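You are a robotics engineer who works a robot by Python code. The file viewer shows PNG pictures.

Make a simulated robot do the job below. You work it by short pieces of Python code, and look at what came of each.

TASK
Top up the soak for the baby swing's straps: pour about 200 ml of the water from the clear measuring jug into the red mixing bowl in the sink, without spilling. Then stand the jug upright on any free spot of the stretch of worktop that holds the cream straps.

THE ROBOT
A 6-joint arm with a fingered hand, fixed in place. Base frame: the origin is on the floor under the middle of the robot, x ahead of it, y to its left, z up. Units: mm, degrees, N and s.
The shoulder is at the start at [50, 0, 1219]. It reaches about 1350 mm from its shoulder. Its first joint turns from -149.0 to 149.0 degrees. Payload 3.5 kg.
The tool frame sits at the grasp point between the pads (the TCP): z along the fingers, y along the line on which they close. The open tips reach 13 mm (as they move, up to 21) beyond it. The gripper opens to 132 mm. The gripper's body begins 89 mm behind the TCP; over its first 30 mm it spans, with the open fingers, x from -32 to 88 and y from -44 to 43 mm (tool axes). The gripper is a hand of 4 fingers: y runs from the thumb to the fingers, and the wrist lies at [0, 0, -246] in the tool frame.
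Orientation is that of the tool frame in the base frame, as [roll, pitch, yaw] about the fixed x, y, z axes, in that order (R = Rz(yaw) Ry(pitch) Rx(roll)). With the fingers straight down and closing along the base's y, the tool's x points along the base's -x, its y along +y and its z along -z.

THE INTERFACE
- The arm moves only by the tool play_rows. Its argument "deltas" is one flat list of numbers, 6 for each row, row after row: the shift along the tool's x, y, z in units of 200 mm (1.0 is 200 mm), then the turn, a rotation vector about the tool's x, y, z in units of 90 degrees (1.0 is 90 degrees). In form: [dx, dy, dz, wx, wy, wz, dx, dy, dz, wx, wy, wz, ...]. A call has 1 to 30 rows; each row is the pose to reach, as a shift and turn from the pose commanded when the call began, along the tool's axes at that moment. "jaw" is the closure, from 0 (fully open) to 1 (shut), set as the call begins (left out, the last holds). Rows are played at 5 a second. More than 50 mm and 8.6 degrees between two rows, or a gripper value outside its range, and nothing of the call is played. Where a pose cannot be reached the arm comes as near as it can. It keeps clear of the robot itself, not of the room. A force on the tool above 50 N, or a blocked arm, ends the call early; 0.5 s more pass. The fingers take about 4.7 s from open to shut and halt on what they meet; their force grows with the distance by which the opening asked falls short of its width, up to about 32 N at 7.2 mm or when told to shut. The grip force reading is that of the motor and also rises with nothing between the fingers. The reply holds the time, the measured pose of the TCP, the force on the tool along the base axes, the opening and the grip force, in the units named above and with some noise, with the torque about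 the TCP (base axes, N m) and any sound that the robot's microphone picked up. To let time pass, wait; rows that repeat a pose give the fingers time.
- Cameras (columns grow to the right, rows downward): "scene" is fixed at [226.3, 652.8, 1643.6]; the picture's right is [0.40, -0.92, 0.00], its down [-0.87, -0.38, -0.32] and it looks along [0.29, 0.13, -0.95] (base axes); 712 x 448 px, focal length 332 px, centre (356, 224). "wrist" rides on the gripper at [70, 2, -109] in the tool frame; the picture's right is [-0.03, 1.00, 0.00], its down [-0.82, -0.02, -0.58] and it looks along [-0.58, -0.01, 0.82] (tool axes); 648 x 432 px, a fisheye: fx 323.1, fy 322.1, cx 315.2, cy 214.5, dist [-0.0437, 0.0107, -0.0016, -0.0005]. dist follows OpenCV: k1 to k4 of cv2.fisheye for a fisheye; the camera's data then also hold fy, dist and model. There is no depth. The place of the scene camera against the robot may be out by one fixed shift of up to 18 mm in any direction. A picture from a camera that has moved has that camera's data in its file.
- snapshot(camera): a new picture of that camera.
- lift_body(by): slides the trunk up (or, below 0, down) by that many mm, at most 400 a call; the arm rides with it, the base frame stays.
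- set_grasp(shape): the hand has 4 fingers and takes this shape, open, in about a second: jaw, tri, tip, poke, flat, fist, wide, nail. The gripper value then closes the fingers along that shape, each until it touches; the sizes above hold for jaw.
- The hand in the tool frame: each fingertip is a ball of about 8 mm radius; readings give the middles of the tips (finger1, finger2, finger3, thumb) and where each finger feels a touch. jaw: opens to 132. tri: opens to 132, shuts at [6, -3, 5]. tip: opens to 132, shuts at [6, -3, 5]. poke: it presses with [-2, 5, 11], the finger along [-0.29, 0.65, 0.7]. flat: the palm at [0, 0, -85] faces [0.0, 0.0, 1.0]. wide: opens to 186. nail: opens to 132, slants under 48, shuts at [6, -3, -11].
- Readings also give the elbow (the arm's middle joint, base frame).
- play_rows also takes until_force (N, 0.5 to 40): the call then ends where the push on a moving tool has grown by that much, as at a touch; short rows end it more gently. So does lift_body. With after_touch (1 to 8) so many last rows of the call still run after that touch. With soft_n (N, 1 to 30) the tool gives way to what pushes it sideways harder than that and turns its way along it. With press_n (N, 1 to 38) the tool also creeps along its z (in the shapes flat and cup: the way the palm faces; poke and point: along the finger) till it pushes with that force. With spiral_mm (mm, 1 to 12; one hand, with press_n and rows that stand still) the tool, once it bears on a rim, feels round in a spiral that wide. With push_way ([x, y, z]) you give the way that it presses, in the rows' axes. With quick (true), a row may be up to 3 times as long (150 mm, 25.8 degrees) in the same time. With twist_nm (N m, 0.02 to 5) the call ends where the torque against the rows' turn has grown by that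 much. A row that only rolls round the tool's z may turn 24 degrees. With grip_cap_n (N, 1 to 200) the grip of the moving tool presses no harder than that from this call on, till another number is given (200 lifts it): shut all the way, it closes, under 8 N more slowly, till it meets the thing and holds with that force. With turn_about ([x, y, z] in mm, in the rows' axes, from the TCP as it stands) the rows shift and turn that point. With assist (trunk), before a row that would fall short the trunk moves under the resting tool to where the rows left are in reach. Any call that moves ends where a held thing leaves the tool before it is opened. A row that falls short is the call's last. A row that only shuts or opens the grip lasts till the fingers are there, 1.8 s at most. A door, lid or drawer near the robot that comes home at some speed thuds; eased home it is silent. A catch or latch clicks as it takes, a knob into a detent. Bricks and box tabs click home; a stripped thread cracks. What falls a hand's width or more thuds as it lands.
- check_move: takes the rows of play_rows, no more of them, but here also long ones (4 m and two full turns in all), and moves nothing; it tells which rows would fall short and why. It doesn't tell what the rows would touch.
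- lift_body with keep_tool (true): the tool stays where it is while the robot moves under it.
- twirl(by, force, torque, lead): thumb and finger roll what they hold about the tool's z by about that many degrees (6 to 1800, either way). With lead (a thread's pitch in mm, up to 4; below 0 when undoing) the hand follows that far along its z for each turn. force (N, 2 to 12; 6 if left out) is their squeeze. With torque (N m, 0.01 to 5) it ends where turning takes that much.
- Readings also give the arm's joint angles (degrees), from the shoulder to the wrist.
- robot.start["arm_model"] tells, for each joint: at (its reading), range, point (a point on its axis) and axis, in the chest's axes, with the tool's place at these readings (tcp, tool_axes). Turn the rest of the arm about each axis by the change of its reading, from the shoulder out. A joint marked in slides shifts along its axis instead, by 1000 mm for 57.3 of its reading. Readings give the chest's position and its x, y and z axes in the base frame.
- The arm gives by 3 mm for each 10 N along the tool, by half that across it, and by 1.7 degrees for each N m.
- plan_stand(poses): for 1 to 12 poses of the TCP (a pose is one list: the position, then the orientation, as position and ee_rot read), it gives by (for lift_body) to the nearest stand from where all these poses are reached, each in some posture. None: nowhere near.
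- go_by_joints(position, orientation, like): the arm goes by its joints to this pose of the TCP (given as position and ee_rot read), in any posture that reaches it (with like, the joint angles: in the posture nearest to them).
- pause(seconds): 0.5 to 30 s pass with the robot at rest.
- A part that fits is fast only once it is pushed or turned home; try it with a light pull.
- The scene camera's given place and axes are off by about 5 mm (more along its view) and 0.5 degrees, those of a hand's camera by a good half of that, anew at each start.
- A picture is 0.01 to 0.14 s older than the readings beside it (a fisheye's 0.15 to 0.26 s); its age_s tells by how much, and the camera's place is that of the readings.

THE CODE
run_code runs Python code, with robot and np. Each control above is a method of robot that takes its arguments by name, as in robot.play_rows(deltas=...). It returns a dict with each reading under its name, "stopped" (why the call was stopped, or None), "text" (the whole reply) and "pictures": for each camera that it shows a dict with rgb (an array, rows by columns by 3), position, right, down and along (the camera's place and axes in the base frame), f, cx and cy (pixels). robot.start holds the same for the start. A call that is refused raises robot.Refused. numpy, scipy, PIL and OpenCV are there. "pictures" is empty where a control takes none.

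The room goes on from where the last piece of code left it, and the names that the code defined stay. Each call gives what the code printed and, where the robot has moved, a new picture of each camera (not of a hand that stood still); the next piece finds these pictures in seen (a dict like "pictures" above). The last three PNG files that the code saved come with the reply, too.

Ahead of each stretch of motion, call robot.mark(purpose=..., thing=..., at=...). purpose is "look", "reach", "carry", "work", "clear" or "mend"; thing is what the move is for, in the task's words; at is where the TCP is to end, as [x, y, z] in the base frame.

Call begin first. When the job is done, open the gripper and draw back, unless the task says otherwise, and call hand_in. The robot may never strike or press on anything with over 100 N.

Request:
begin()

```text
The code runs in /workdir/runs/start0.
time: 0.0
position: [938.9, 216.7, 972.8]
ee_rot: [-180.0, 0.0, 180.0]
force: [-0.7, -0.3, -0.1]
ft_torque: [-0.01, -0.03, 0.0]
width: 131.8
grasp_force: 0.0
shape: jaw
fingertips: [[17.8, 74.5, 5.0], [-17.7, 74.7, 4.8], [-17.6, -74.2, 4.8], [17.9, -73.7, 5.3]]
joint angles: [-13.7, 0.0, 10.9, 14.0, 0.0, -90.0, -76.3]
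elbow: [842.4, 194.8, 1220.4]
trunk travel left (down, up): [-884.0, 86.0]
chest position: [-0.4, -0.2, 1217.8]
chest axes: [[1.0, 0.0, 0.0], [0.0, 1.0, 0.0], [0.0, 0.0, 1.0]]
at 0 s; pictures: scene, wrist
```

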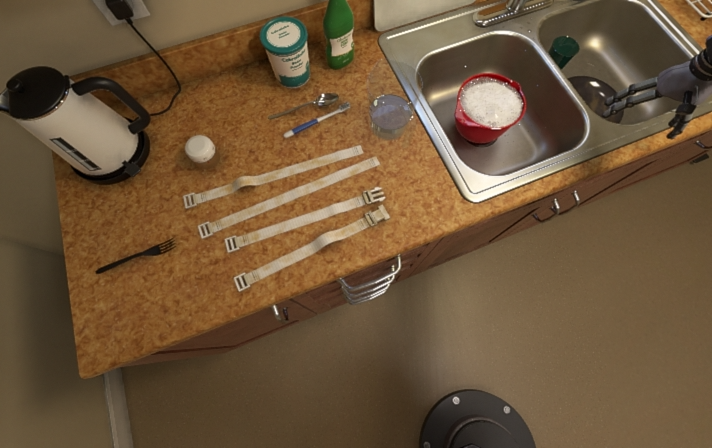

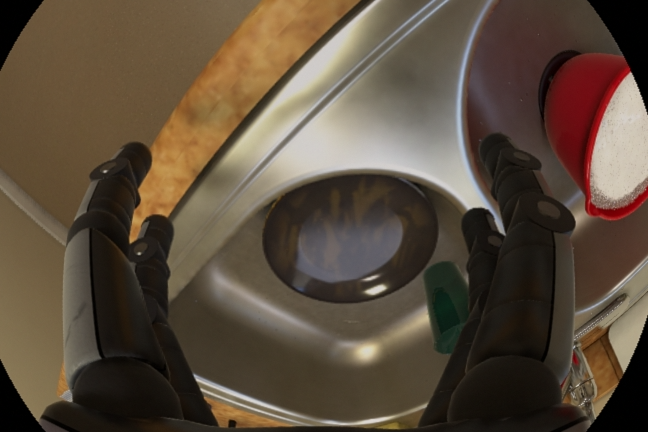

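```python
from PIL import Image
import cv2
s=robot.start
for k,v in s.items():
    if k not in('pictures',): print(k,':',v)
for c,p in s['pictures'].items():
    print(c,{k:v for k,v in p.items() if k!='rgb'})
im=Image.fromarray(s['pictures']['scene']['rgb'])
im.crop((330,40,560,190)).resize((1380,900),Image.LANCZOS).save('a.png')
im.resize((1424,896),Image.LANCZOS).save('b.png')
```

```text
stopped : None
text : time: 0.0
position: [938.9, 216.7, 972.8]
ee_rot: [-180.0, 0.0, 180.0]
force: [-0.7, -0.3, -0.1]
ft_torque: [-0.01, -0.03, 0.0]
width: 131.8
grasp_force: 0.0
shape: jaw
fingertips: [[17.8, 74.5, 5.0], [-17.7, 74.7, 4.8], [-17.6, -74.2, 4.8], [17.9, -73.7, 5.3]]
joint angles: [-13.7, 0.0, 10.9, 14.0, 0.0, -90.0, -76.3]
elbow: [842.4, 194.8, 1220.4]
trunk travel left (down, up): [-884.0, 86.0]
chest position: [-0.4, -0.2, 1217.8]
chest axes: [[1.0, 0.0, 0.0], [0.0, 1.0, 0.0], [0.0, 0.0, 1.0]]
time : 0.0
position : [938.9, 216.7, 972.8]
ee_rot : [-180.0, 0.0, 180.0]
force : [-0.7, -0.3, -0.1]
ft_torque : [-0.01, -0.03, 0.0]
width : 131.8
grasp_force : 0.0
shape : jaw
fingertips : [[17.8, 74.5, 5.0], [-17.7, 74.7, 4.8], [-17.6, -74.2, 4.8], [17.9, -73.7, 5.3]]
joint angles : [-13.7, 0.0, 10.9, 14.0, 0.0, -90.0, -76.3]
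elbow : [842.4, 194.8, 1220.4]
trunk travel left (down, up) : [-884.0, 86.0]
chest position : [-0.4, -0.2, 1217.8]
chest axes : [[1.0, 0.0, 0.0], [0.0, 1.0, 0.0], [0.0, 0.0, 1.0]]
arm_model : {'at': [-13.68, 0.0, 10.94, 14.0, -0.01, -90.0, -76.32], 'range': [[-147.0, 147.0], [0.0, 0.0], [0.0, 18.0], [0.0, 18.0], [-164.0, 164.0], [-115.0, 115.0], [-172.0, 172.0]], 'point': [[50.0, 0.0, -110.0], [50.0, 0.0, 0.0], [585.3, 130.3, 0.0], [842.2, 192.9, 0.0], [842.2, 192.9, 0.0], [939.3, 216.5, 0.0], [939.3, 216.5, -65.0]], 'axis': [[0.0, 0.0, -1.0], [0.0, 0.0, 0.0], [0.9716, 0.2365, 0.0], [0.9716, 0.2365, 0.0], [0.9716, 0.2365, 0.0], [0.2365, -0.9716, 0.0001], [0.0, -0.0001, -1.0]], 'slides': [False, False, True, True, False, False, False], 'tcp': [939.3, 216.5, -246.3], 'tool_axes': [[-1.0, -0.0001, 0.0], [-0.0001, 1.0, -0.0001], [0.0, -0.0001, -1.0]]}
scene {'position': array([ 226.3,  652.8, 1643.6]), 'right': array([ 0.3958, -0.9184,  0.    ]), 'down': array([-0.8704, -0.3751, -0.3189]), 'along': array([ 0.2928,  0.1262, -0.9478]), 'f': 331.8, 'cx': 356.0, 'cy': 224.0, 'age_s': 0.019}
wrist {'position': array([ 869.7,  218.6, 1081. ]), 'right': array([ 2.500e-02,  9.997e-01, -4.000e-04]), 'down': array([ 0.8161, -0.0201,  0.5775]), 'along': array([ 0.5773, -0.0147, -0.8164]), 'f': 323.1, 'cx': 315.2, 'cy': 214.5, 'fy': 322.1, 'dist': array([-0.0437,  0.0107, -0.0016, -0.0005]), 'model': 'fisheye', 'age_s': 0.212}
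at 0 s; pictures: a.png, b.png
```

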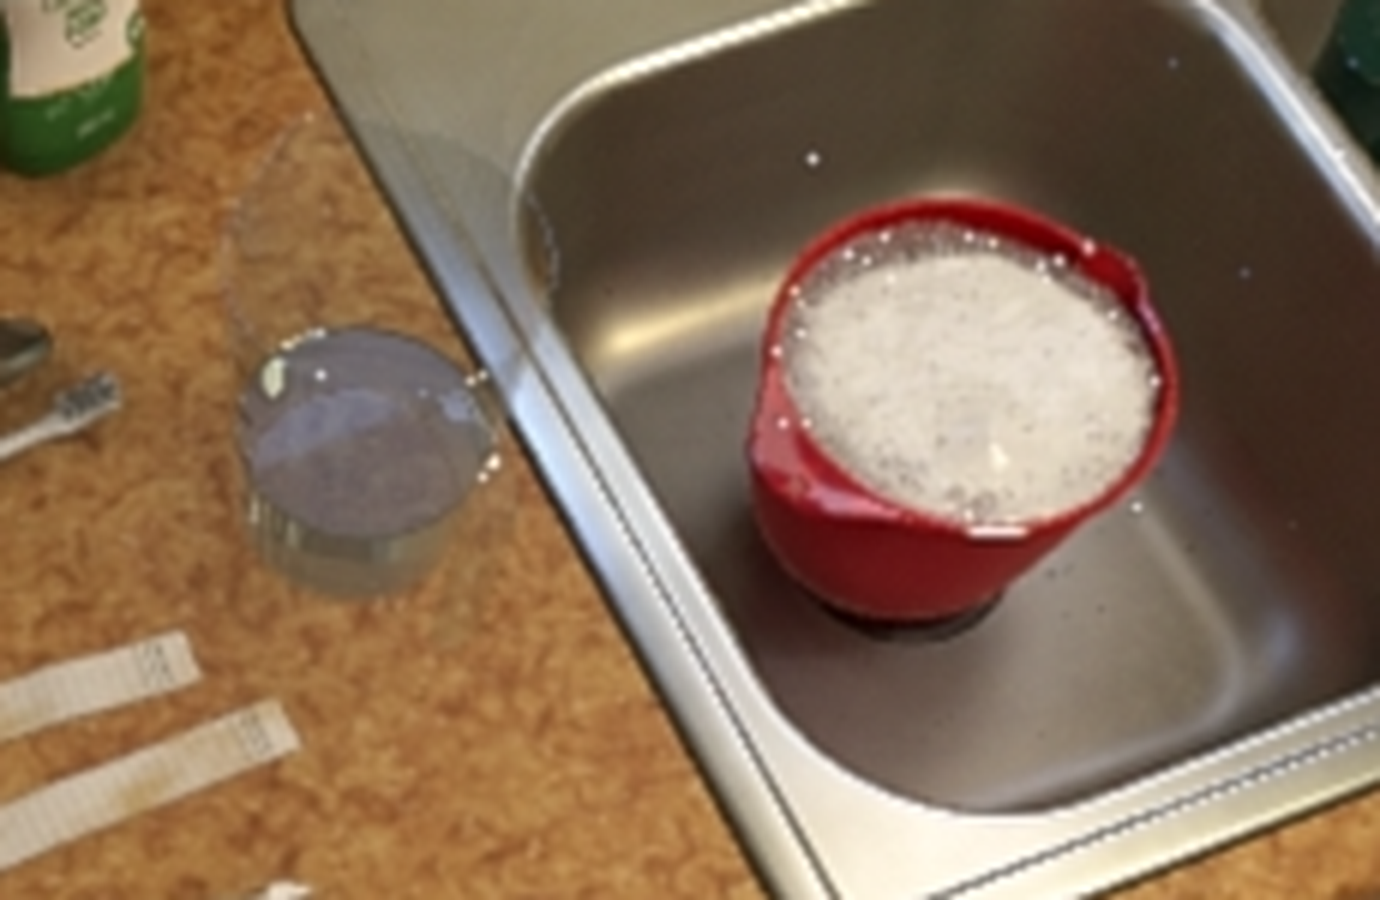

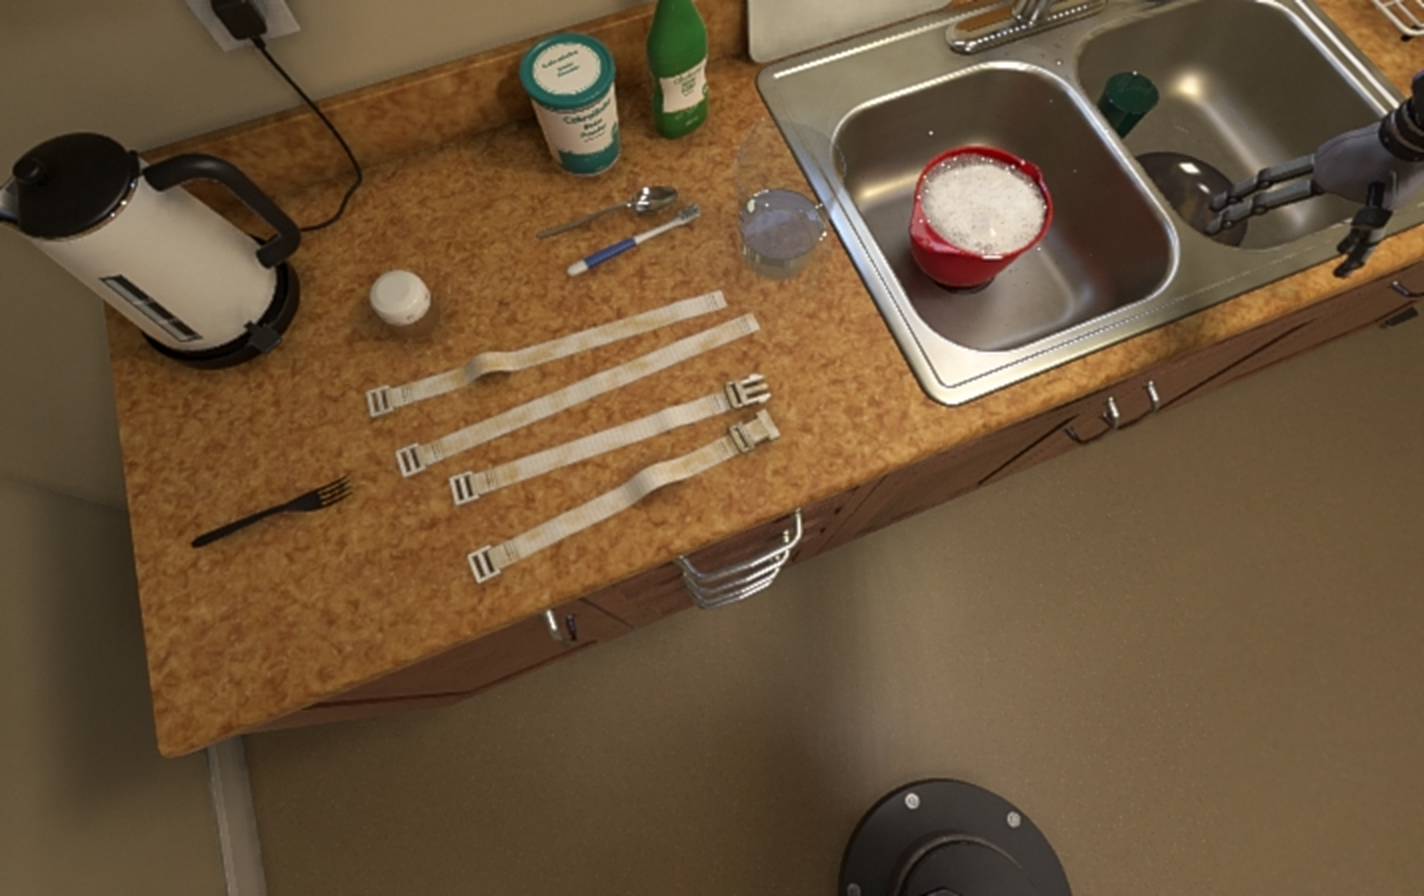

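```python
from scipy.spatial.transform import Rotation as Rot
def snap(cam,n=8):
    ps=[robot.snapshot(camera=cam)['pictures'][cam] for _ in range(n)]
    p=dict(ps[-1]); p['avg']=np.mean([q['rgb'].astype(float) for q in ps],0)
    for k in('position','right','down','along'): p[k]=np.mean([q[k] for q in ps],0)
    return p
def Rc(p): return np.array([p['right'],p['down'],p['along']]).T
def ray(p,u,v):
    if 'dist' in p and p.get('model')=='fisheye':
        x=(u-p['cx'])/p['f'];y=(v-p['cy'])/p['fy'];td=np.hypot(x,y);k=p['dist'];t=td
        for _ in range(20): t=td/(1+k[0]*t**2+k[1]*t**4+k[2]*t**6+k[3]*t**8)
        d=np.array([np.sin(t)*x/max(td,1e-9),np.sin(t)*y/max(td,1e-9),np.cos(t)])
    else:
        d=np.array([(u-p['cx'])/p['f'],(v-p['cy'])/p['f'],1.]);d/=np.linalg.norm(d)
    return Rc(p)@d
def proj(p,X):
    X=np.atleast_2d(np.array(X,float));c=(X-p['position'])@Rc(p)
    if p.get('model')=='fisheye':
        r=np.hypot(c[:,0],c[:,1]);t=np.arctan2(r,c[:,2]);k=p['dist']
        td=t*(1+k[0]*t**2+k[1]*t**4+k[2]*t**6+k[3]*t**8)
        return np.c_[p['cx']+p['f']*td*c[:,0]/r,p['cy']+p['fy']*td*c[:,1]/r]
    return np.c_[p['cx']+p['f']*c[:,0]/c[:,2],p['cy']+p['f']*c[:,1]/c[:,2]]
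def onz(p,u,v,z):
    d=ray(p,u,v);return p['position']+d*(z-p['position'][2])/d[2]
def tri(obs):
    A=np.zeros((3,3));b=np.zeros(3)
    for p,u,v in obs:
        d=ray(p,u,v);M=np.eye(3)-np.outer(d,d);A+=M;b+=M@p['position']
    X=np.linalg.solve(A,b)
    return X,[np.linalg.norm(np.cross(X-p['position'],ray(p,u,v))) for p,u,v in obs]
from PIL import ImageDraw
def crop(p,box,sc,name,gain=1,pts=None,grid=10,gamma=1):
    a=p['avg'] if 'avg' in p else p['rgb'].astype(float)
    x0,y0,x1,y1=box
    a=a[y0:y1,x0:x1]
    a=255*(a/255)**gamma
    if gain!=1: a=(a-a.mean((0,1)))*gain+128
    a=cv2.resize(a.astype(np.float32),None,fx=sc,fy=sc,interpolation=cv2.INTER_CUBIC)
    im=Image.fromarray(np.clip(a,0,255).astype(np.uint8));d=ImageDraw.Draw(im)
    if grid:
        for x in range((x0//grid+1)*grid,x1,grid):
            X=(x-x0+.5)*sc;d.line([X,0,X,8],fill='yellow');d.text((X+2,8),str(x),fill='yellow')
        for y in range((y0//grid+1)*grid,y1,grid):
            Y=(y-y0+.5)*sc;d.line([0,Y,8,Y],fill='yellow');d.text((10,Y-5),str(y),fill='yellow')
    if pts is not None:
        for u,v in pts:
            X=(u-x0+.5)*sc;Y=(v-y0+.5)*sc;d.ellipse([X-1.2,Y-1.2,X+1.2,Y+1.2],fill='lime')
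    im.save(name)
S0=snap('scene',16);W0=snap('wrist',8)
crop(S0,(350,45,450,155),9,'a.png',gain=1.8)
crop(W0,(448,0,648,432),3,'b.png',grid=20,gamma=.7)
crop(S0,(430,0,712,210),5,'c.png',grid=20,gamma=.7)
print(robot.snapshot(camera='scene')['text'])
```

```text
taken
at 0 s; pictures: a.png, b.png, c.png
```

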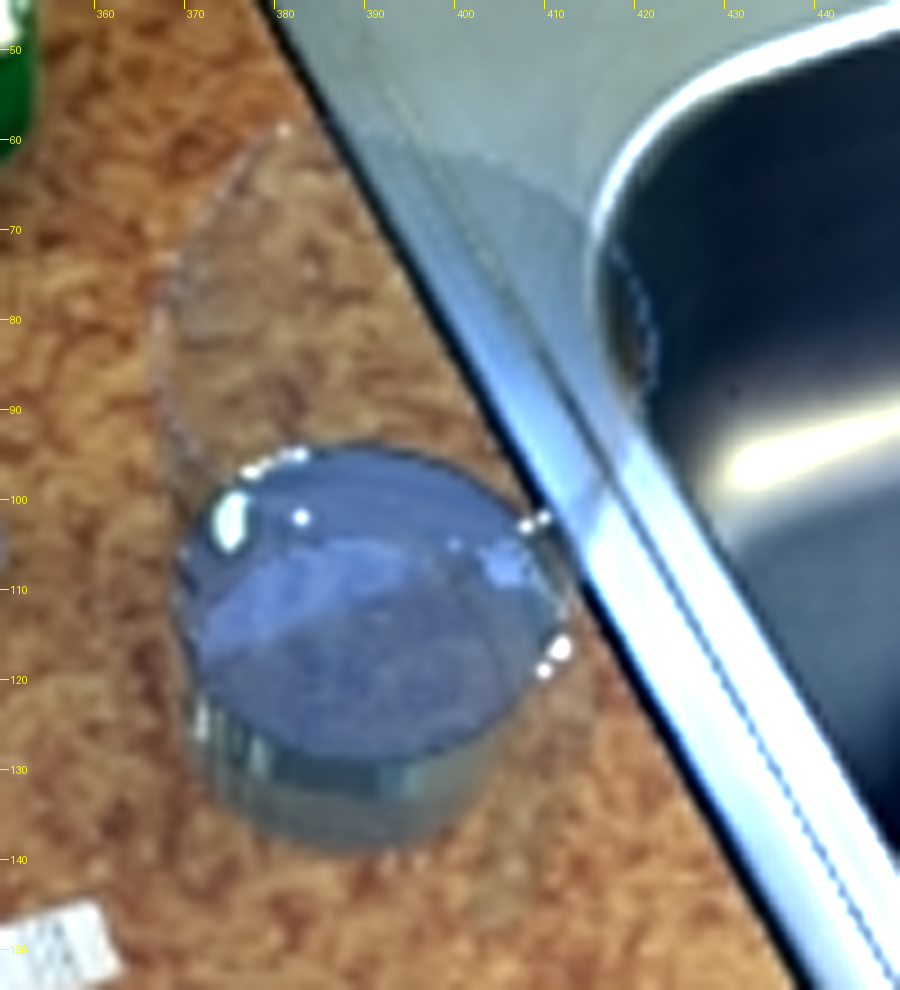

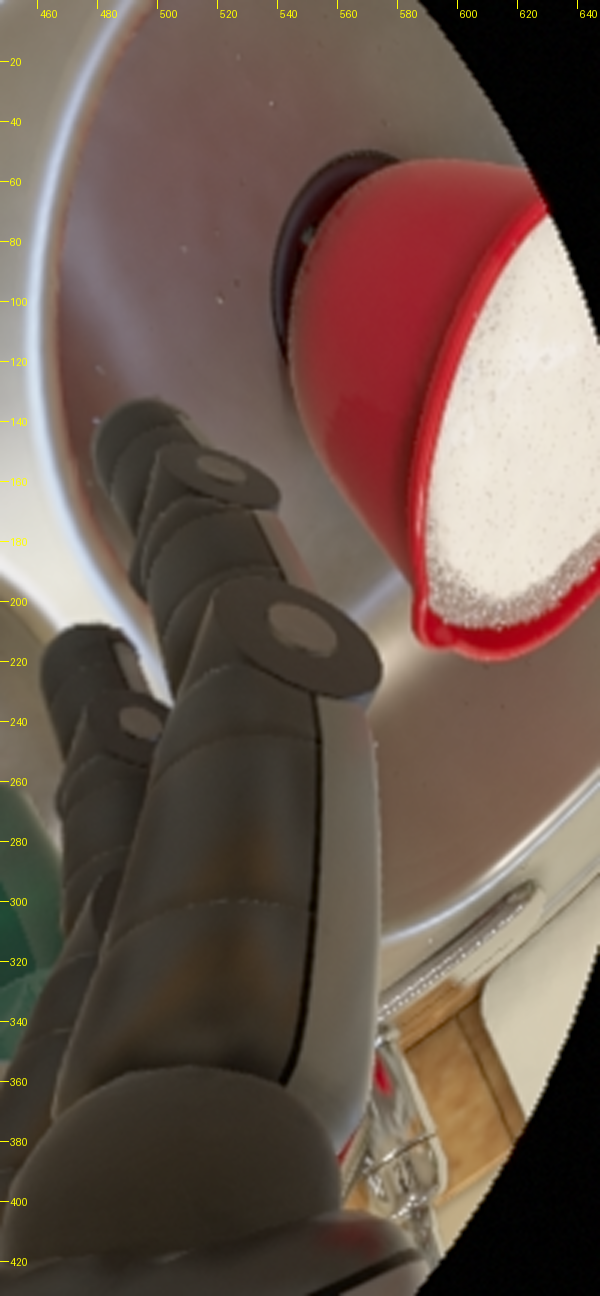

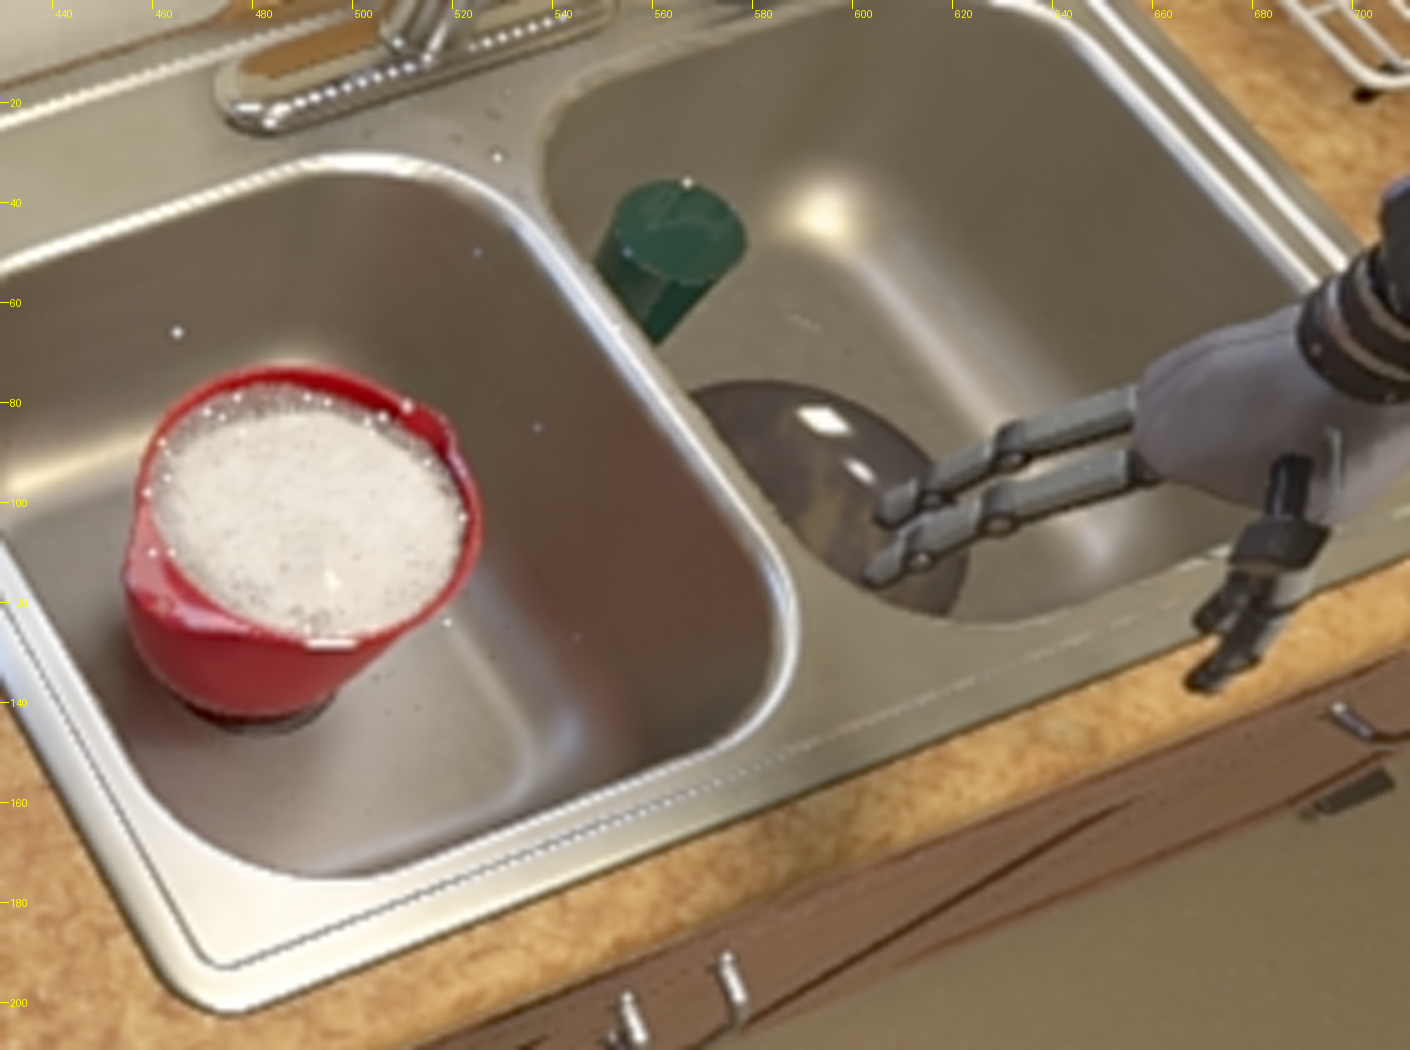

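```python
np.set_printoptions(precision=1,suppress=True)
print('spout',tri([(S0,519,83.5),(W0,587,214)]))
print('faucet',tri([(S0,474,19),(W0,626,295)]))
# fingertips check
Rt=Rot.from_euler('xyz',s['ee_rot'],degrees=True).as_matrix()
print(proj(S0,np.array(s['position'])+np.array(s['fingertips'])@Rt.T))
for z in (850,880,900,915,930):
    print(z)
    print(' edge scene',onz(S0,82,377,z),onz(S0,300,292,z),onz(S0,500,211,z),onz(S0,700,134,z))
    print(' sink edge scene',onz(S0,480,202,z),onz(S0,700,115.5,z))
    print(' sink edge wrist',onz(W0,361,0,z),onz(W0,260,101,z),onz(W0,175,205,z))
    print(' jug base',onz(S0,387.5,123,z))
crop(W0,(0,0,648,432),2,'b.png',grid=20,gamma=.7)
```

```text
spout (array([1018. ,  498.1,  886.6]), [np.float64(3.7499471189155753), np.float64(3.7502460231974855)])
faucet (array([1153.9,  683.4,  918.6]), [np.float64(6.383268366081881), np.float64(6.3838803518412375)])
[[608.3 118.6]
 [610.8 107.2]
 [674.3 127.9]
 [672.2 139.8]]
850
 edge scene [ -89.3 1168.6  850. ] [263.6 812.9 850. ] [649.4 434.2 850. ] [1091.7  -14.5  850. ]
 sink edge scene [653.2 488.2 850. ] [1155.6   -8.9  850. ]
 sink edge wrist [854.9 250.  850. ] [929.5 176.4 850. ] [1019.1   85.3  850. ]
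 jug base [781.6 795.7 850. ]
880
 edge scene [ -77.4 1149.1  880. ] [262.2 806.8 880. ] [633.4 442.4 880. ] [1059.    10.7  880. ]
 sink edge scene [637.  494.5 880. ] [1120.5   16.1  880. ]
 sink edge wrist [856.8 245.9 880. ] [921.7 181.9 880. ] [999.7 102.6 880. ]
 jug base [760.7 790.3 880. ]
900
 edge scene [ -69.4 1136.1  900. ] [261.2 802.8 900. ] [622.8 447.9 900. ] [1037.2   27.5  900. ]
 sink edge scene [626.3 498.6 900. ] [1097.1   32.8  900. ]
 sink edge wrist [858.1 243.2 900. ] [916.6 185.5 900. ] [986.7 114.1 900. ]
 jug base [746.7 786.7 900. ]
915
 edge scene [ -63.5 1126.4  915. ] [260.5 799.7 915. ] [614.8 452.1 915. ] [1020.8   40.2  915. ]
 sink edge scene [618.2 501.7 915. ] [1079.5   45.3  915. ]
 sink edge wrist [859.1 241.2 915. ] [912.7 188.3 915. ] [977.  122.8 915. ]
 jug base [736.2 784.  915. ]
930
 edge scene [ -57.5 1116.6  930. ] [259.8 796.7 930. ] [606.8 456.2 930. ] [1004.5   52.8  930. ]
 sink edge scene [610.1 504.8 930. ] [1061.9   57.8  930. ]
 sink edge wrist [860.  239.1 930. ] [908.8 191.  930. ] [967.3 131.4 930. ]
 jug base [725.7 781.3 930. ]
at 0 s; pictures: b.png
```

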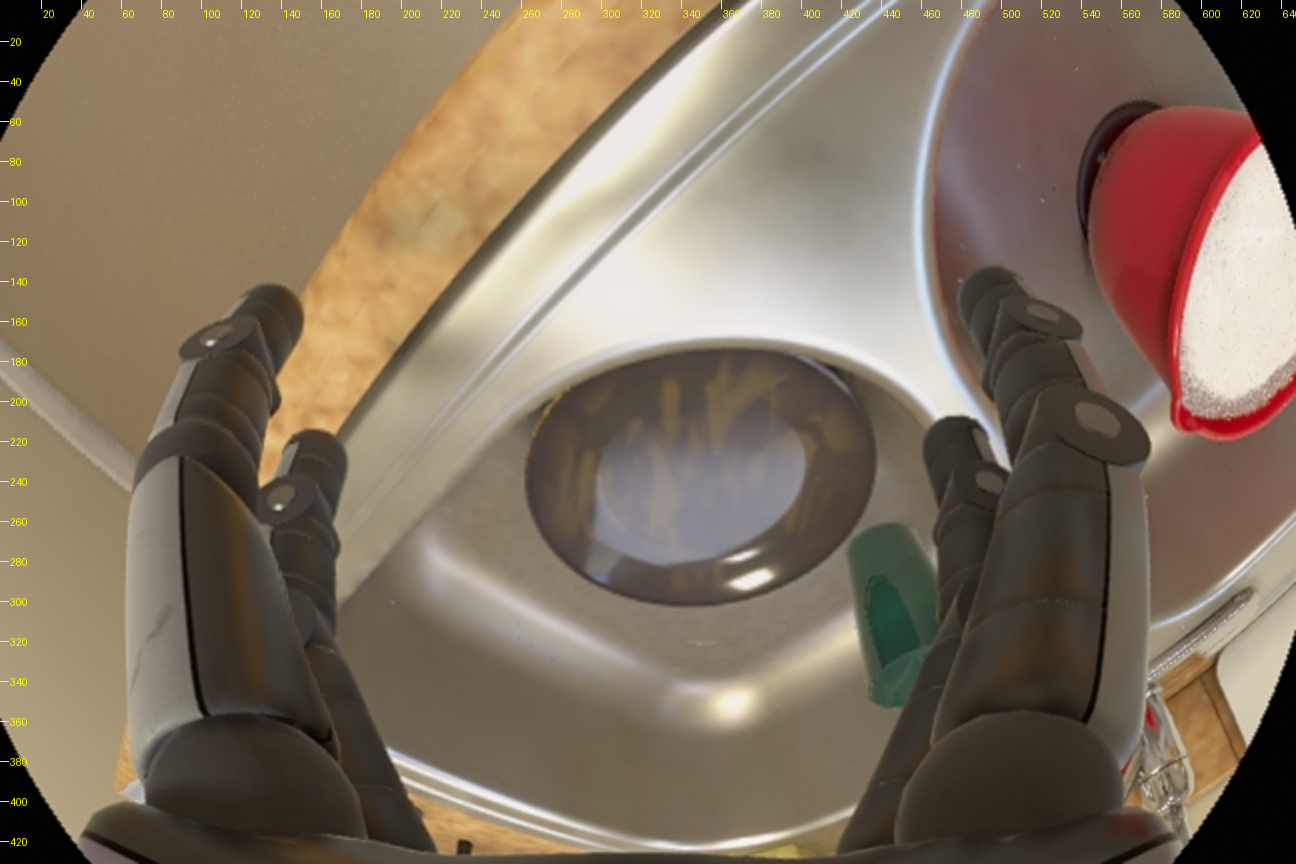

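```python
for dz in (30,60,100,200,-50,-80,-120):
    r=robot.check_move(deltas=[0,0,dz/200,0,0,0]);print(dz,r['text'])
S1=dict(S0);S1['position']=S0['position']+np.array([-8.2,-11.1,-4])
def circ(c,r,n=60):
    a=np.linspace(0,2*np.pi,n,endpoint=False);return np.c_[c[0]+r*np.cos(a),c[1]+r*np.sin(a),np.full(n,c[2])]
from scipy.optimize import least_squares
def fitc(p,pts,z):
    P=np.array([onz(p,u,v,z) for u,v in pts])[:,:2]
    r=least_squares(lambda q:np.linalg.norm(P-q[:2],axis=1)-q[2],[*P.mean(0),50]);return r.x,r.fun.std()
rim=[(366.3,84),(368,75),(400,61.5),(410,66),(418,73),(422.5,83),(420,94),(409,103),(368,92)]
wat=[(369,110),(372,101),(380,95),(390,93.7),(400,96.5),(408,103),(412,112),(408,121),(400,127),(390,129),(380,127),(372,120)]
base=[(370.5,129),(374,134),(380,138),(388,139.5),(396,137.5),(402,132)]
for z in (1040,1060,1080,1100): print('rim',z,fitc(S1,rim,z),onz(S1,381,58.5,z))
for z in (950,965,980): print('wat',z,fitc(S1,wat,z))
for z in (900,915): print('base',z,fitc(S1,base,z))
for z in (915,950,980,1010,1040): print('handle',onz(S1,405,146,z),onz(S1,413,126,z))
bowl=[(457,98),(461,84),(472,75),(487,72),(502,75),(523,93),(526,104),(521,117),(510,125.5),(496,129.5)]
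for z in (870,886,900): print('bowl',z,fitc(S1,bowl,z))
crop(S0,(360,85,440,165),12,'a.png',gain=2.2)
```

```text
30 would fall short: row 1 (row 1: the arm can't take that pose from this posture; short by 29.0 mm and 0.0 degrees; no clear posture reaches the last pose from here; with assist the robot looks for a place from which the rows are in reach)
fingertips at the last pose, as now bent (base frame): [[921.0, 290.0, 938.0], [957.0, 290.0, 938.0], [957.0, 142.0, 938.0], [921.0, 142.0, 938.0]]
60 would fall short: row 1 (row 1: the arm can't take that pose from this posture; short by 59.0 mm and 0.0 degrees; no clear posture reaches the last pose from here; with assist the robot looks for a place from which the rows are in reach)
fingertips at the last pose, as now bent (base frame): [[921.0, 290.0, 908.0], [957.0, 290.0, 908.0], [957.0, 142.0, 908.0], [921.0, 142.0, 908.0]]
100 would fall short: row 1 (row 1: the arm can't take that pose from this posture; short by 99.0 mm and 0.0 degrees; the last pose is in reach with the trunk moved by -100.0 mm; with assist the robot looks for a place from which the rows are in reach)
fingertips at the last pose, as now bent (base frame): [[921.0, 290.0, 868.0], [957.0, 290.0, 868.0], [957.0, 142.0, 868.0], [921.0, 142.0, 868.0]]
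200 would fall short: row 1 (row 1: the arm can't take that pose from this posture; short by 199.0 mm and 0.0 degrees; the last pose is in reach with the trunk moved by -200.0 mm; with assist the robot looks for a place from which the rows are in reach)
fingertips at the last pose, as now bent (base frame): [[921.0, 290.0, 768.0], [957.0, 290.0, 768.0], [957.0, 142.0, 768.0], [921.0, 142.0, 768.0]]
-50 would fall short: row 1 (row 1: the arm can't take that pose from this posture; short by 51.0 mm and 0.0 degrees; the last pose is in reach with the trunk moved by 50.0 mm; with assist the robot looks for a place from which the rows are in reach)
fingertips at the last pose, as now bent (base frame): [[921.0, 290.0, 1018.0], [957.0, 290.0, 1018.0], [957.0, 142.0, 1018.0], [921.0, 142.0, 1018.0]]
-80 would fall short: row 1 (row 1: the arm can't take that pose from this posture; short by 81.0 mm and 0.0 degrees; no clear posture reaches the last pose from here; with assist the robot looks for a place from which the rows are in reach)
fingertips at the last pose, as now bent (base frame): [[921.0, 290.0, 1048.0], [957.0, 290.0, 1048.0], [957.0, 142.0, 1048.0], [921.0, 142.0, 1048.0]]
-120 would fall short: row 1 (row 1: the arm can't take that pose from this posture; short by 121.0 mm and 0.0 degrees; no clear posture reaches the last pose from here; with assist the robot looks for a place from which the rows are in reach)
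fingertips at the last pose, as now bent (base frame): [[921.0, 290.0, 1088.0], [957.0, 290.0, 1088.0], [957.0, 142.0, 1088.0], [921.0, 142.0, 1088.0]]
rim 1040 (array([740.3, 774.5,  62.2]), np.float64(0.7804803490450057)) [ 793.4  827.3 1040. ]
rim 1060 (array([722.9, 770.1,  60.2]), np.float64(0.7544469818320387)) [ 774.2  821.1 1060. ]
rim 1080 (array([705.4, 765.6,  58.1]), np.float64(0.7284136146190724)) [ 755.   814.9 1080. ]
rim 1100 (array([688. , 761.2,  56. ]), np.float64(0.7023802474060863)) [ 735.8  808.7 1100. ]
wat 950 (array([735.6, 773.2,  52.4]), np.float64(0.9184983790860409))
wat 965 (array([724.3, 770.4,  51.3]), np.float64(0.8985194410258834))
wat 980 (array([713.1, 767.5,  50.1]), np.float64(0.8785405029657037))
base 900 (array([730.4, 774.6,  44.8]), np.float64(0.20093805120333283))
base 915 (array([720. , 771.9,  43.9]), np.float64(0.19686277974842448))
handle [679.6 707.1 915. ] [742.6 708.9 915. ]
handle [657.3 703.9 950. ] [717.3 705.7 950. ]
handle [638.2 701.2 980. ] [695.5 702.9 980. ]
handle [ 619.1  698.5 1010. ] [ 673.8  700.1 1010. ]
handle [ 600.   695.8 1040. ] [ 652.1  697.3 1040. ]
bowl 870 (array([943.3, 542.3,  95.7]), np.float64(1.0061570631173542))
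bowl 886 (array([928.2, 544.4,  93.7]), np.float64(0.9852390368570597))
bowl 900 (array([915. , 546.2,  92. ]), np.float64(0.9669357638793974))
at 0 s; pictures: scene, wrist, a.png
```

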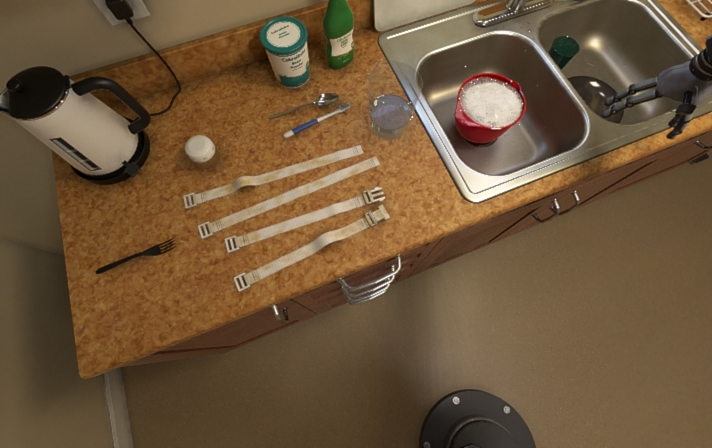

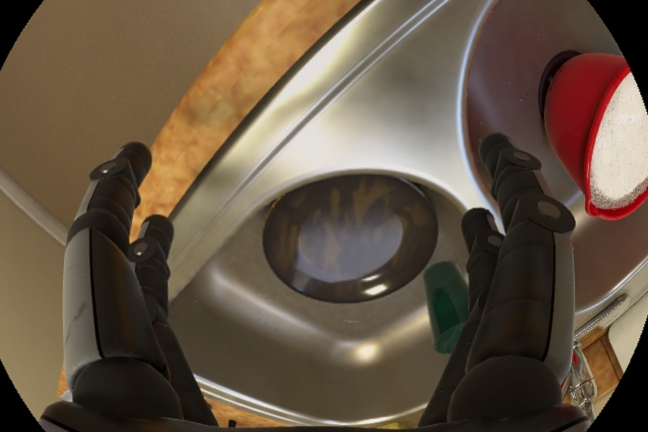

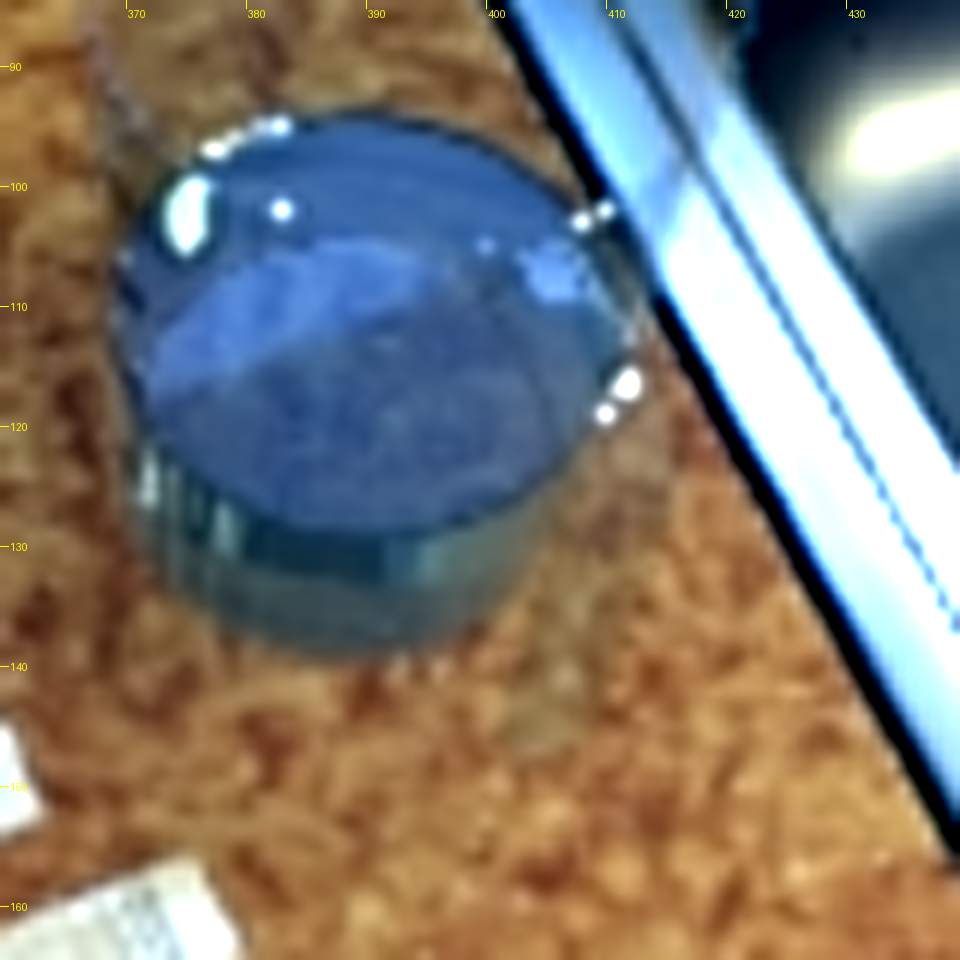

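```python
L=246.3
def Rtool(az,pitch,roll=0):
    # z along azimuth az, pitched down; roll 0: tool x up/outward
    a,p=np.radians([az,pitch])
    z=np.array([np.cos(a)*np.cos(p),np.sin(a)*np.cos(p),-np.sin(p)])
    x=np.array([np.cos(a)*np.sin(p),np.sin(a)*np.sin(p),np.cos(p)])
    return np.c_[x,np.cross(z,x),z]@Rot.from_euler('z',roll,degrees=True).as_matrix()
cmdP=np.array([939.2,216.6,972.5]);cmdR=Rot.from_euler('xyz',[180,0,180],degrees=True).as_matrix()
def rows(poses):
    out=[];pp,pr=cmdP,cmdR;mx=[0,0]
    for P,R in poses:
        out+=list(cmdR.T@(P-cmdP)/200)+list(Rot.from_matrix(cmdR.T@R).as_rotvec(degrees=True)/90)
        mx=[max(mx[0],np.linalg.norm(P-pp)),max(mx[1],np.degrees(Rot.from_matrix(pr.T@R).magnitude()))];pp,pr=P,R
    return [float(x) for x in out],mx
def play(poses,**k):
    global cmdP,cmdR,last
    d,mx=rows(poses);last=robot.play_rows(deltas=d,**k)
    if last['stopped']:
        print('STOPPED',last['stopped']);cmdP=np.array(last['position']);cmdR=Rot.from_euler('xyz',last['ee_rot'],degrees=True).as_matrix()
    else: cmdP,cmdR=np.array(poses[-1][0]),np.array(poses[-1][1])
    return last
def lift(by,**k):
    global cmdP,last
    last=robot.lift_body(by=float(by),**k)
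    if last['stopped']: print('STOPPED',last['stopped']);cmdP=np.array([cmdP[0],cmdP[1],last['position'][2]])
    else: cmdP=cmdP+[0,0,by]
    return last
def ease(n,a=.25):
    t=np.arange(1,n+1)/n
    return np.where(t<a,t*t/(2*a*(1-a)),np.where(t>1-a,1-(1-t)**2/(2*a*(1-a)),(t-a/2)/(1-a)))
h=cmdP[2]+L
psi0=np.degrees(np.arctan2(cmdP[1],cmdP[0]-50));r0=np.hypot(cmdP[1],cmdP[0]-50)
roll0=Rot.from_matrix(Rtool(psi0,90).T@cmdR).as_rotvec(degrees=True)[2];print(psi0,r0,roll0)
Wt=np.array([603,654.])-L*np.cos(np.radians(10))*np.array([.7071,.7071])
psi1=np.degrees(np.arctan2(Wt[1],Wt[0]-50));r1=np.hypot(Wt[1],Wt[0]-50)
poses=[]
for t in ease(30,.18):
    psi=psi0+(psi1-psi0)*t;r=r0+(r1-r0)*t
    R=Rtool(psi0+(45-psi0)*t,90-80*t,roll0*(1-t))
    W=np.array([50+r*np.cos(np.radians(psi)),r*np.sin(np.radians(psi)),h]);poses.append((W+L*R[:,2],R))
d,mx=rows(poses);print(mx,np.abs(d).max());print(np.array([p for p,_ in poses])[::3],poses[-1][0])
print(robot.check_move(deltas=d)['text'])
```

```text
13.690049617465514 915.2006337410394 -166.30995038253448
[np.float64(26.58876372507583), np.float64(7.165161709071089)] 2.1870082241603037
[[ 938.8  218.9  972.5]
 [ 932.4  252.5  973.4]
 [ 915.2  319.3  979.8]
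 [ 890.3  387.3  993.3]
 [ 857.9  451.2 1013.4]
 [ 817.8  509.4 1039.4]
 [ 770.1  560.6 1070.6]
 [ 715.2  603.4 1106.1]
 [ 654.1  636.1 1144.6]
 [ 611.4  651.6 1170.9]] [ 603.  654. 1176.]
every row is in reach
fingertips at the last pose, as now bent (base frame): [[661.0, 607.0, 1193.0], [657.0, 603.0, 1158.0], [552.0, 707.0, 1158.0], [556.0, 712.0, 1193.0]]
at 0 s; pictures: scene, wrist
```

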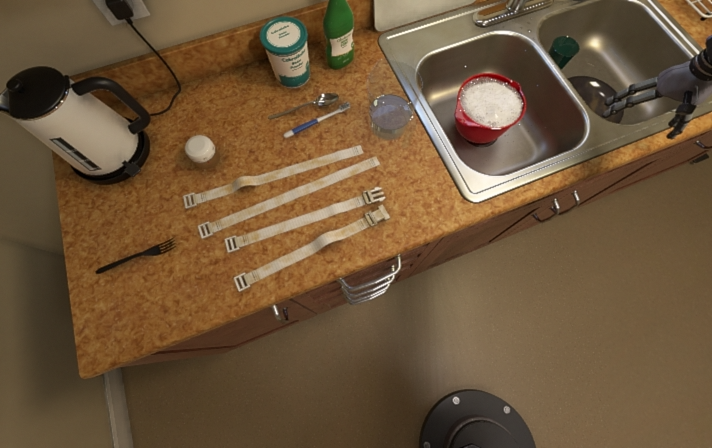

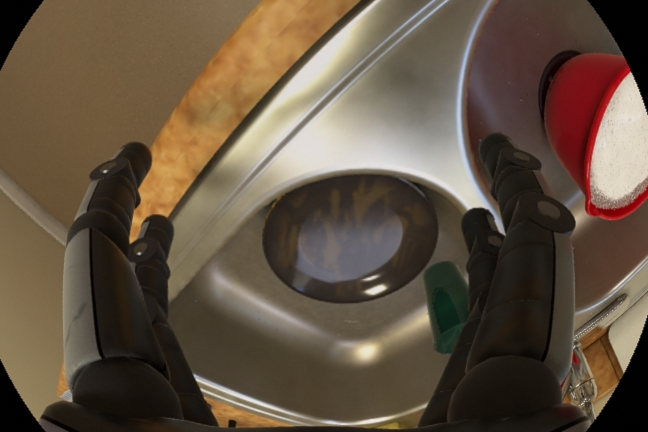

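```python
robot.mark(purpose='reach',thing='clear measuring jug',at=[603,654,1176])
r=play(poses,jaw=0.5);print(r['text'])
W1=snap('wrist',8);S2=snap('scene',8);r1_=r
crop(W1,(0,0,648,432),2,'a.png',grid=20,gamma=.8)
crop(W1,(215,100,415,340),4,'b.png',grid=10,gain=1.6)
```

```text
time: 1.5
position: [928.0, 263.0, 974.3]
ee_rot: [177.1, 5.6, 169.4]
force: [0.1, -0.3, 0.2]
ft_torque: [0.02, 0.03, 0.02]
width: 70.7
grasp_force: 0.1
shape: jaw
fingertips: [[18.8, 40.0, 4.4], [-17.7, 39.5, 4.9], [-18.2, -40.2, 4.5], [17.0, -46.5, 3.9]]
joint angles: [-16.7, 0.0, 10.2, 13.2, 0.0, -83.7, -62.8]
elbow: [806.4, 228.3, 1220.3]
out of reach, approached as far as the arm can: row 5 (row 5: the arm can't take that pose from this posture; short by 11.0 mm and 3.0 degrees)
joints allow a turn about the tool's z of: [230.0, -110.0]
trunk travel left (down, up): [-884.0, 86.0]
chest position: [-0.4, -0.3, 1217.8]
chest axes: [[1.0, 0.0, 0.0], [0.0, 1.0, 0.0001], [0.0, -0.0001, 1.0]]
at 2 s; pictures: scene, wrist, a.png, b.png
```

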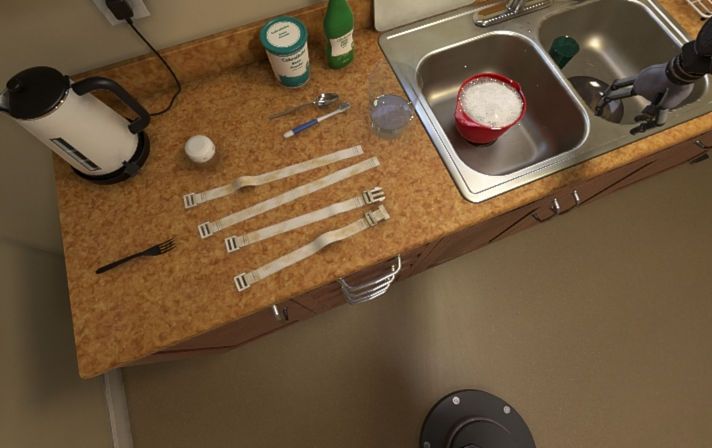

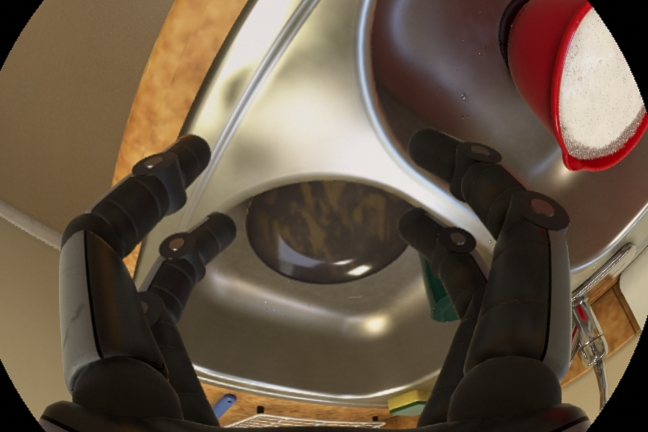

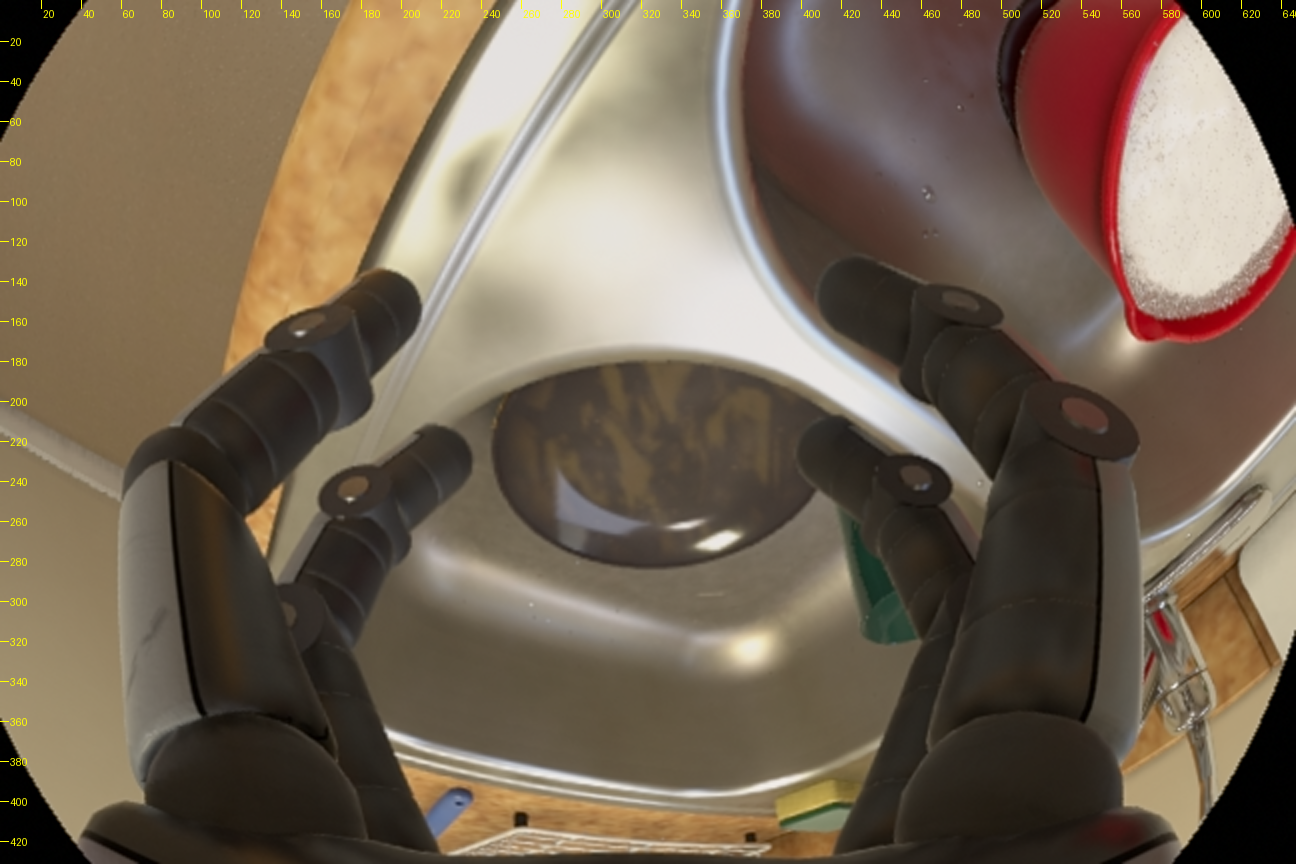

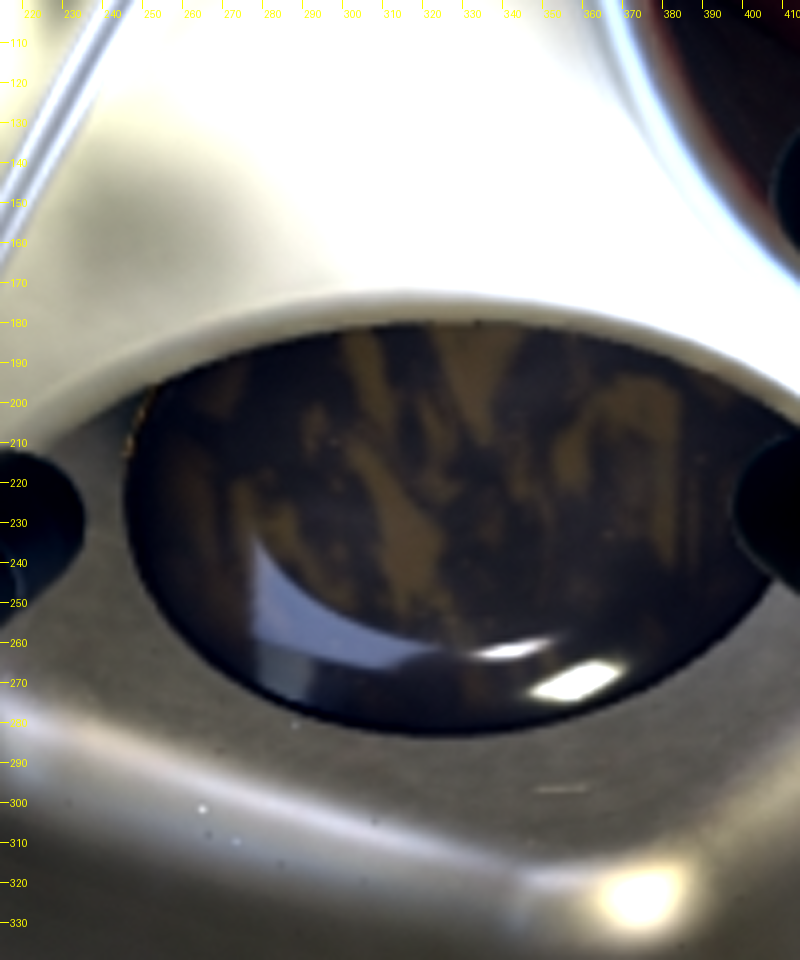

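```python
print({k:v for k,v in r.items() if k not in('pictures','text')})
print(poses[3][0],poses[4][0],[Rot.from_matrix(poses[i][1]).as_euler('xyz',degrees=True) for i in(3,4)])
cmdP=np.array(r['position']);cmdR=Rot.from_euler('xyz',r['ee_rot'],degrees=True).as_matrix()
for dz in (-20,-12,-8,-6,-4,-3,-2,-1,0,1,2,3,4,6,8,12,20):
    d,_=rows([(cmdP+[0,0,dz],cmdR)]);q=robot.check_move(deltas=d);print(dz,q['text'].split('\n')[0][:150])
print({k:v for k,v in q.items() if k not in('pictures','text')})
```

```text
{'stopped': None, 'time': 1.5, 'position': [928.0, 263.0, 974.3], 'ee_rot': [177.1, 5.6, 169.4], 'force': [0.1, -0.3, 0.2], 'ft_torque': [0.02, 0.03, 0.02], 'width': 70.7, 'grasp_force': 0.1, 'shape': 'jaw', 'fingertips': [[18.8, 40.0, 4.4], [-17.7, 39.5, 4.9], [-18.2, -40.2, 4.5], [17.0, -46.5, 3.9]], 'joint angles': [-16.7, 0.0, 10.2, 13.2, 0.0, -83.7, -62.8], 'elbow': [806.4, 228.3, 1220.3], 'out of reach, approached as far as the arm can': "row 5 (row 5: the arm can't take that pose from this posture; short by 11.0 mm and 3.0 degrees)", "joints allow a turn about the tool's z of": [230.0, -110.0], 'trunk travel left (down, up)': [-884.0, 86.0], 'chest position': [-0.4, -0.3, 1217.8], 'chest axes': [[1.0, 0.0, 0.0], [0.0, 1.0, 0.0001], [0.0, -0.0001, 1.0]]}
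[932.4 252.5 973.4] [927.9 272.5 974.6] [array([178.1,   4.4, 171.8]), array([176.3,   6.6, 167.1])]
-20 would fall short: row 1 (row 1: the arm can't take that pose from this posture; short by 20.0 mm and 0.0 degrees; no clear posture reaches the last po
-12 would fall short: row 1 (row 1: the arm can't take that pose from this posture; short by 12.0 mm and 0.0 degrees; no clear posture reaches the last po
-8 would fall short: row 1 (row 1: the arm can't take that pose from this posture; short by 9.0 mm and 0.0 degrees; no clear posture reaches the last pos
-6 would fall short: row 1 (row 1: the arm can't take that pose from this posture; short by 7.0 mm and 0.0 degrees; no clear posture reaches the last pos
-4 would fall short: row 1 (row 1: the arm can't take that pose from this posture; short by 5.0 mm and 0.0 degrees; no clear posture reaches the last pos
-3 would fall short: row 1 (row 1: the arm can't take that pose from this posture; short by 4.0 mm and 0.0 degrees; no clear posture reaches the last pos
-2 every row is in reach
-1 every row is in reach
0 every row is in reach
1 every row is in reach
2 every row is in reach
3 every row is in reach
4 would fall short: row 1 (row 1: the arm can't take that pose from this posture; short by 3.0 mm and 0.0 degrees; another posture of the arm reaches th
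6 would fall short: row 1 (row 1: the arm can't take that pose from this posture; short by 6.0 mm and 0.0 degrees; no clear posture reaches the last pos
8 would fall short: row 1 (row 1: the arm can't take that pose from this posture; short by 8.0 mm and 0.0 degrees; no clear posture reaches the last pos
12 would fall short: row 1 (row 1: the arm can't take that pose from this posture; short by 12.0 mm and 0.0 degrees; no clear posture reaches the last po
20 would fall short: row 1 (row 1: the arm can't take that pose from this posture; short by 20.0 mm and 0.0 degrees; no clear posture reaches the last po
{'stopped': None, 'would fall short': "row 1 (row 1: the arm can't take that pose from this posture; short by 20.0 mm and 0.0 degrees; no clear posture reaches the last pose from here; with assist the robot looks for a place from which the rows are in reach)", 'fingertips at the last pose, as now bent (base frame)': [[921.0, 305.0, 987.0], [956.0, 299.0, 990.0], [942.0, 220.0, 986.0], [905.0, 221.0, 982.0]]}
at 2 s; pictures: scene, wrist
```

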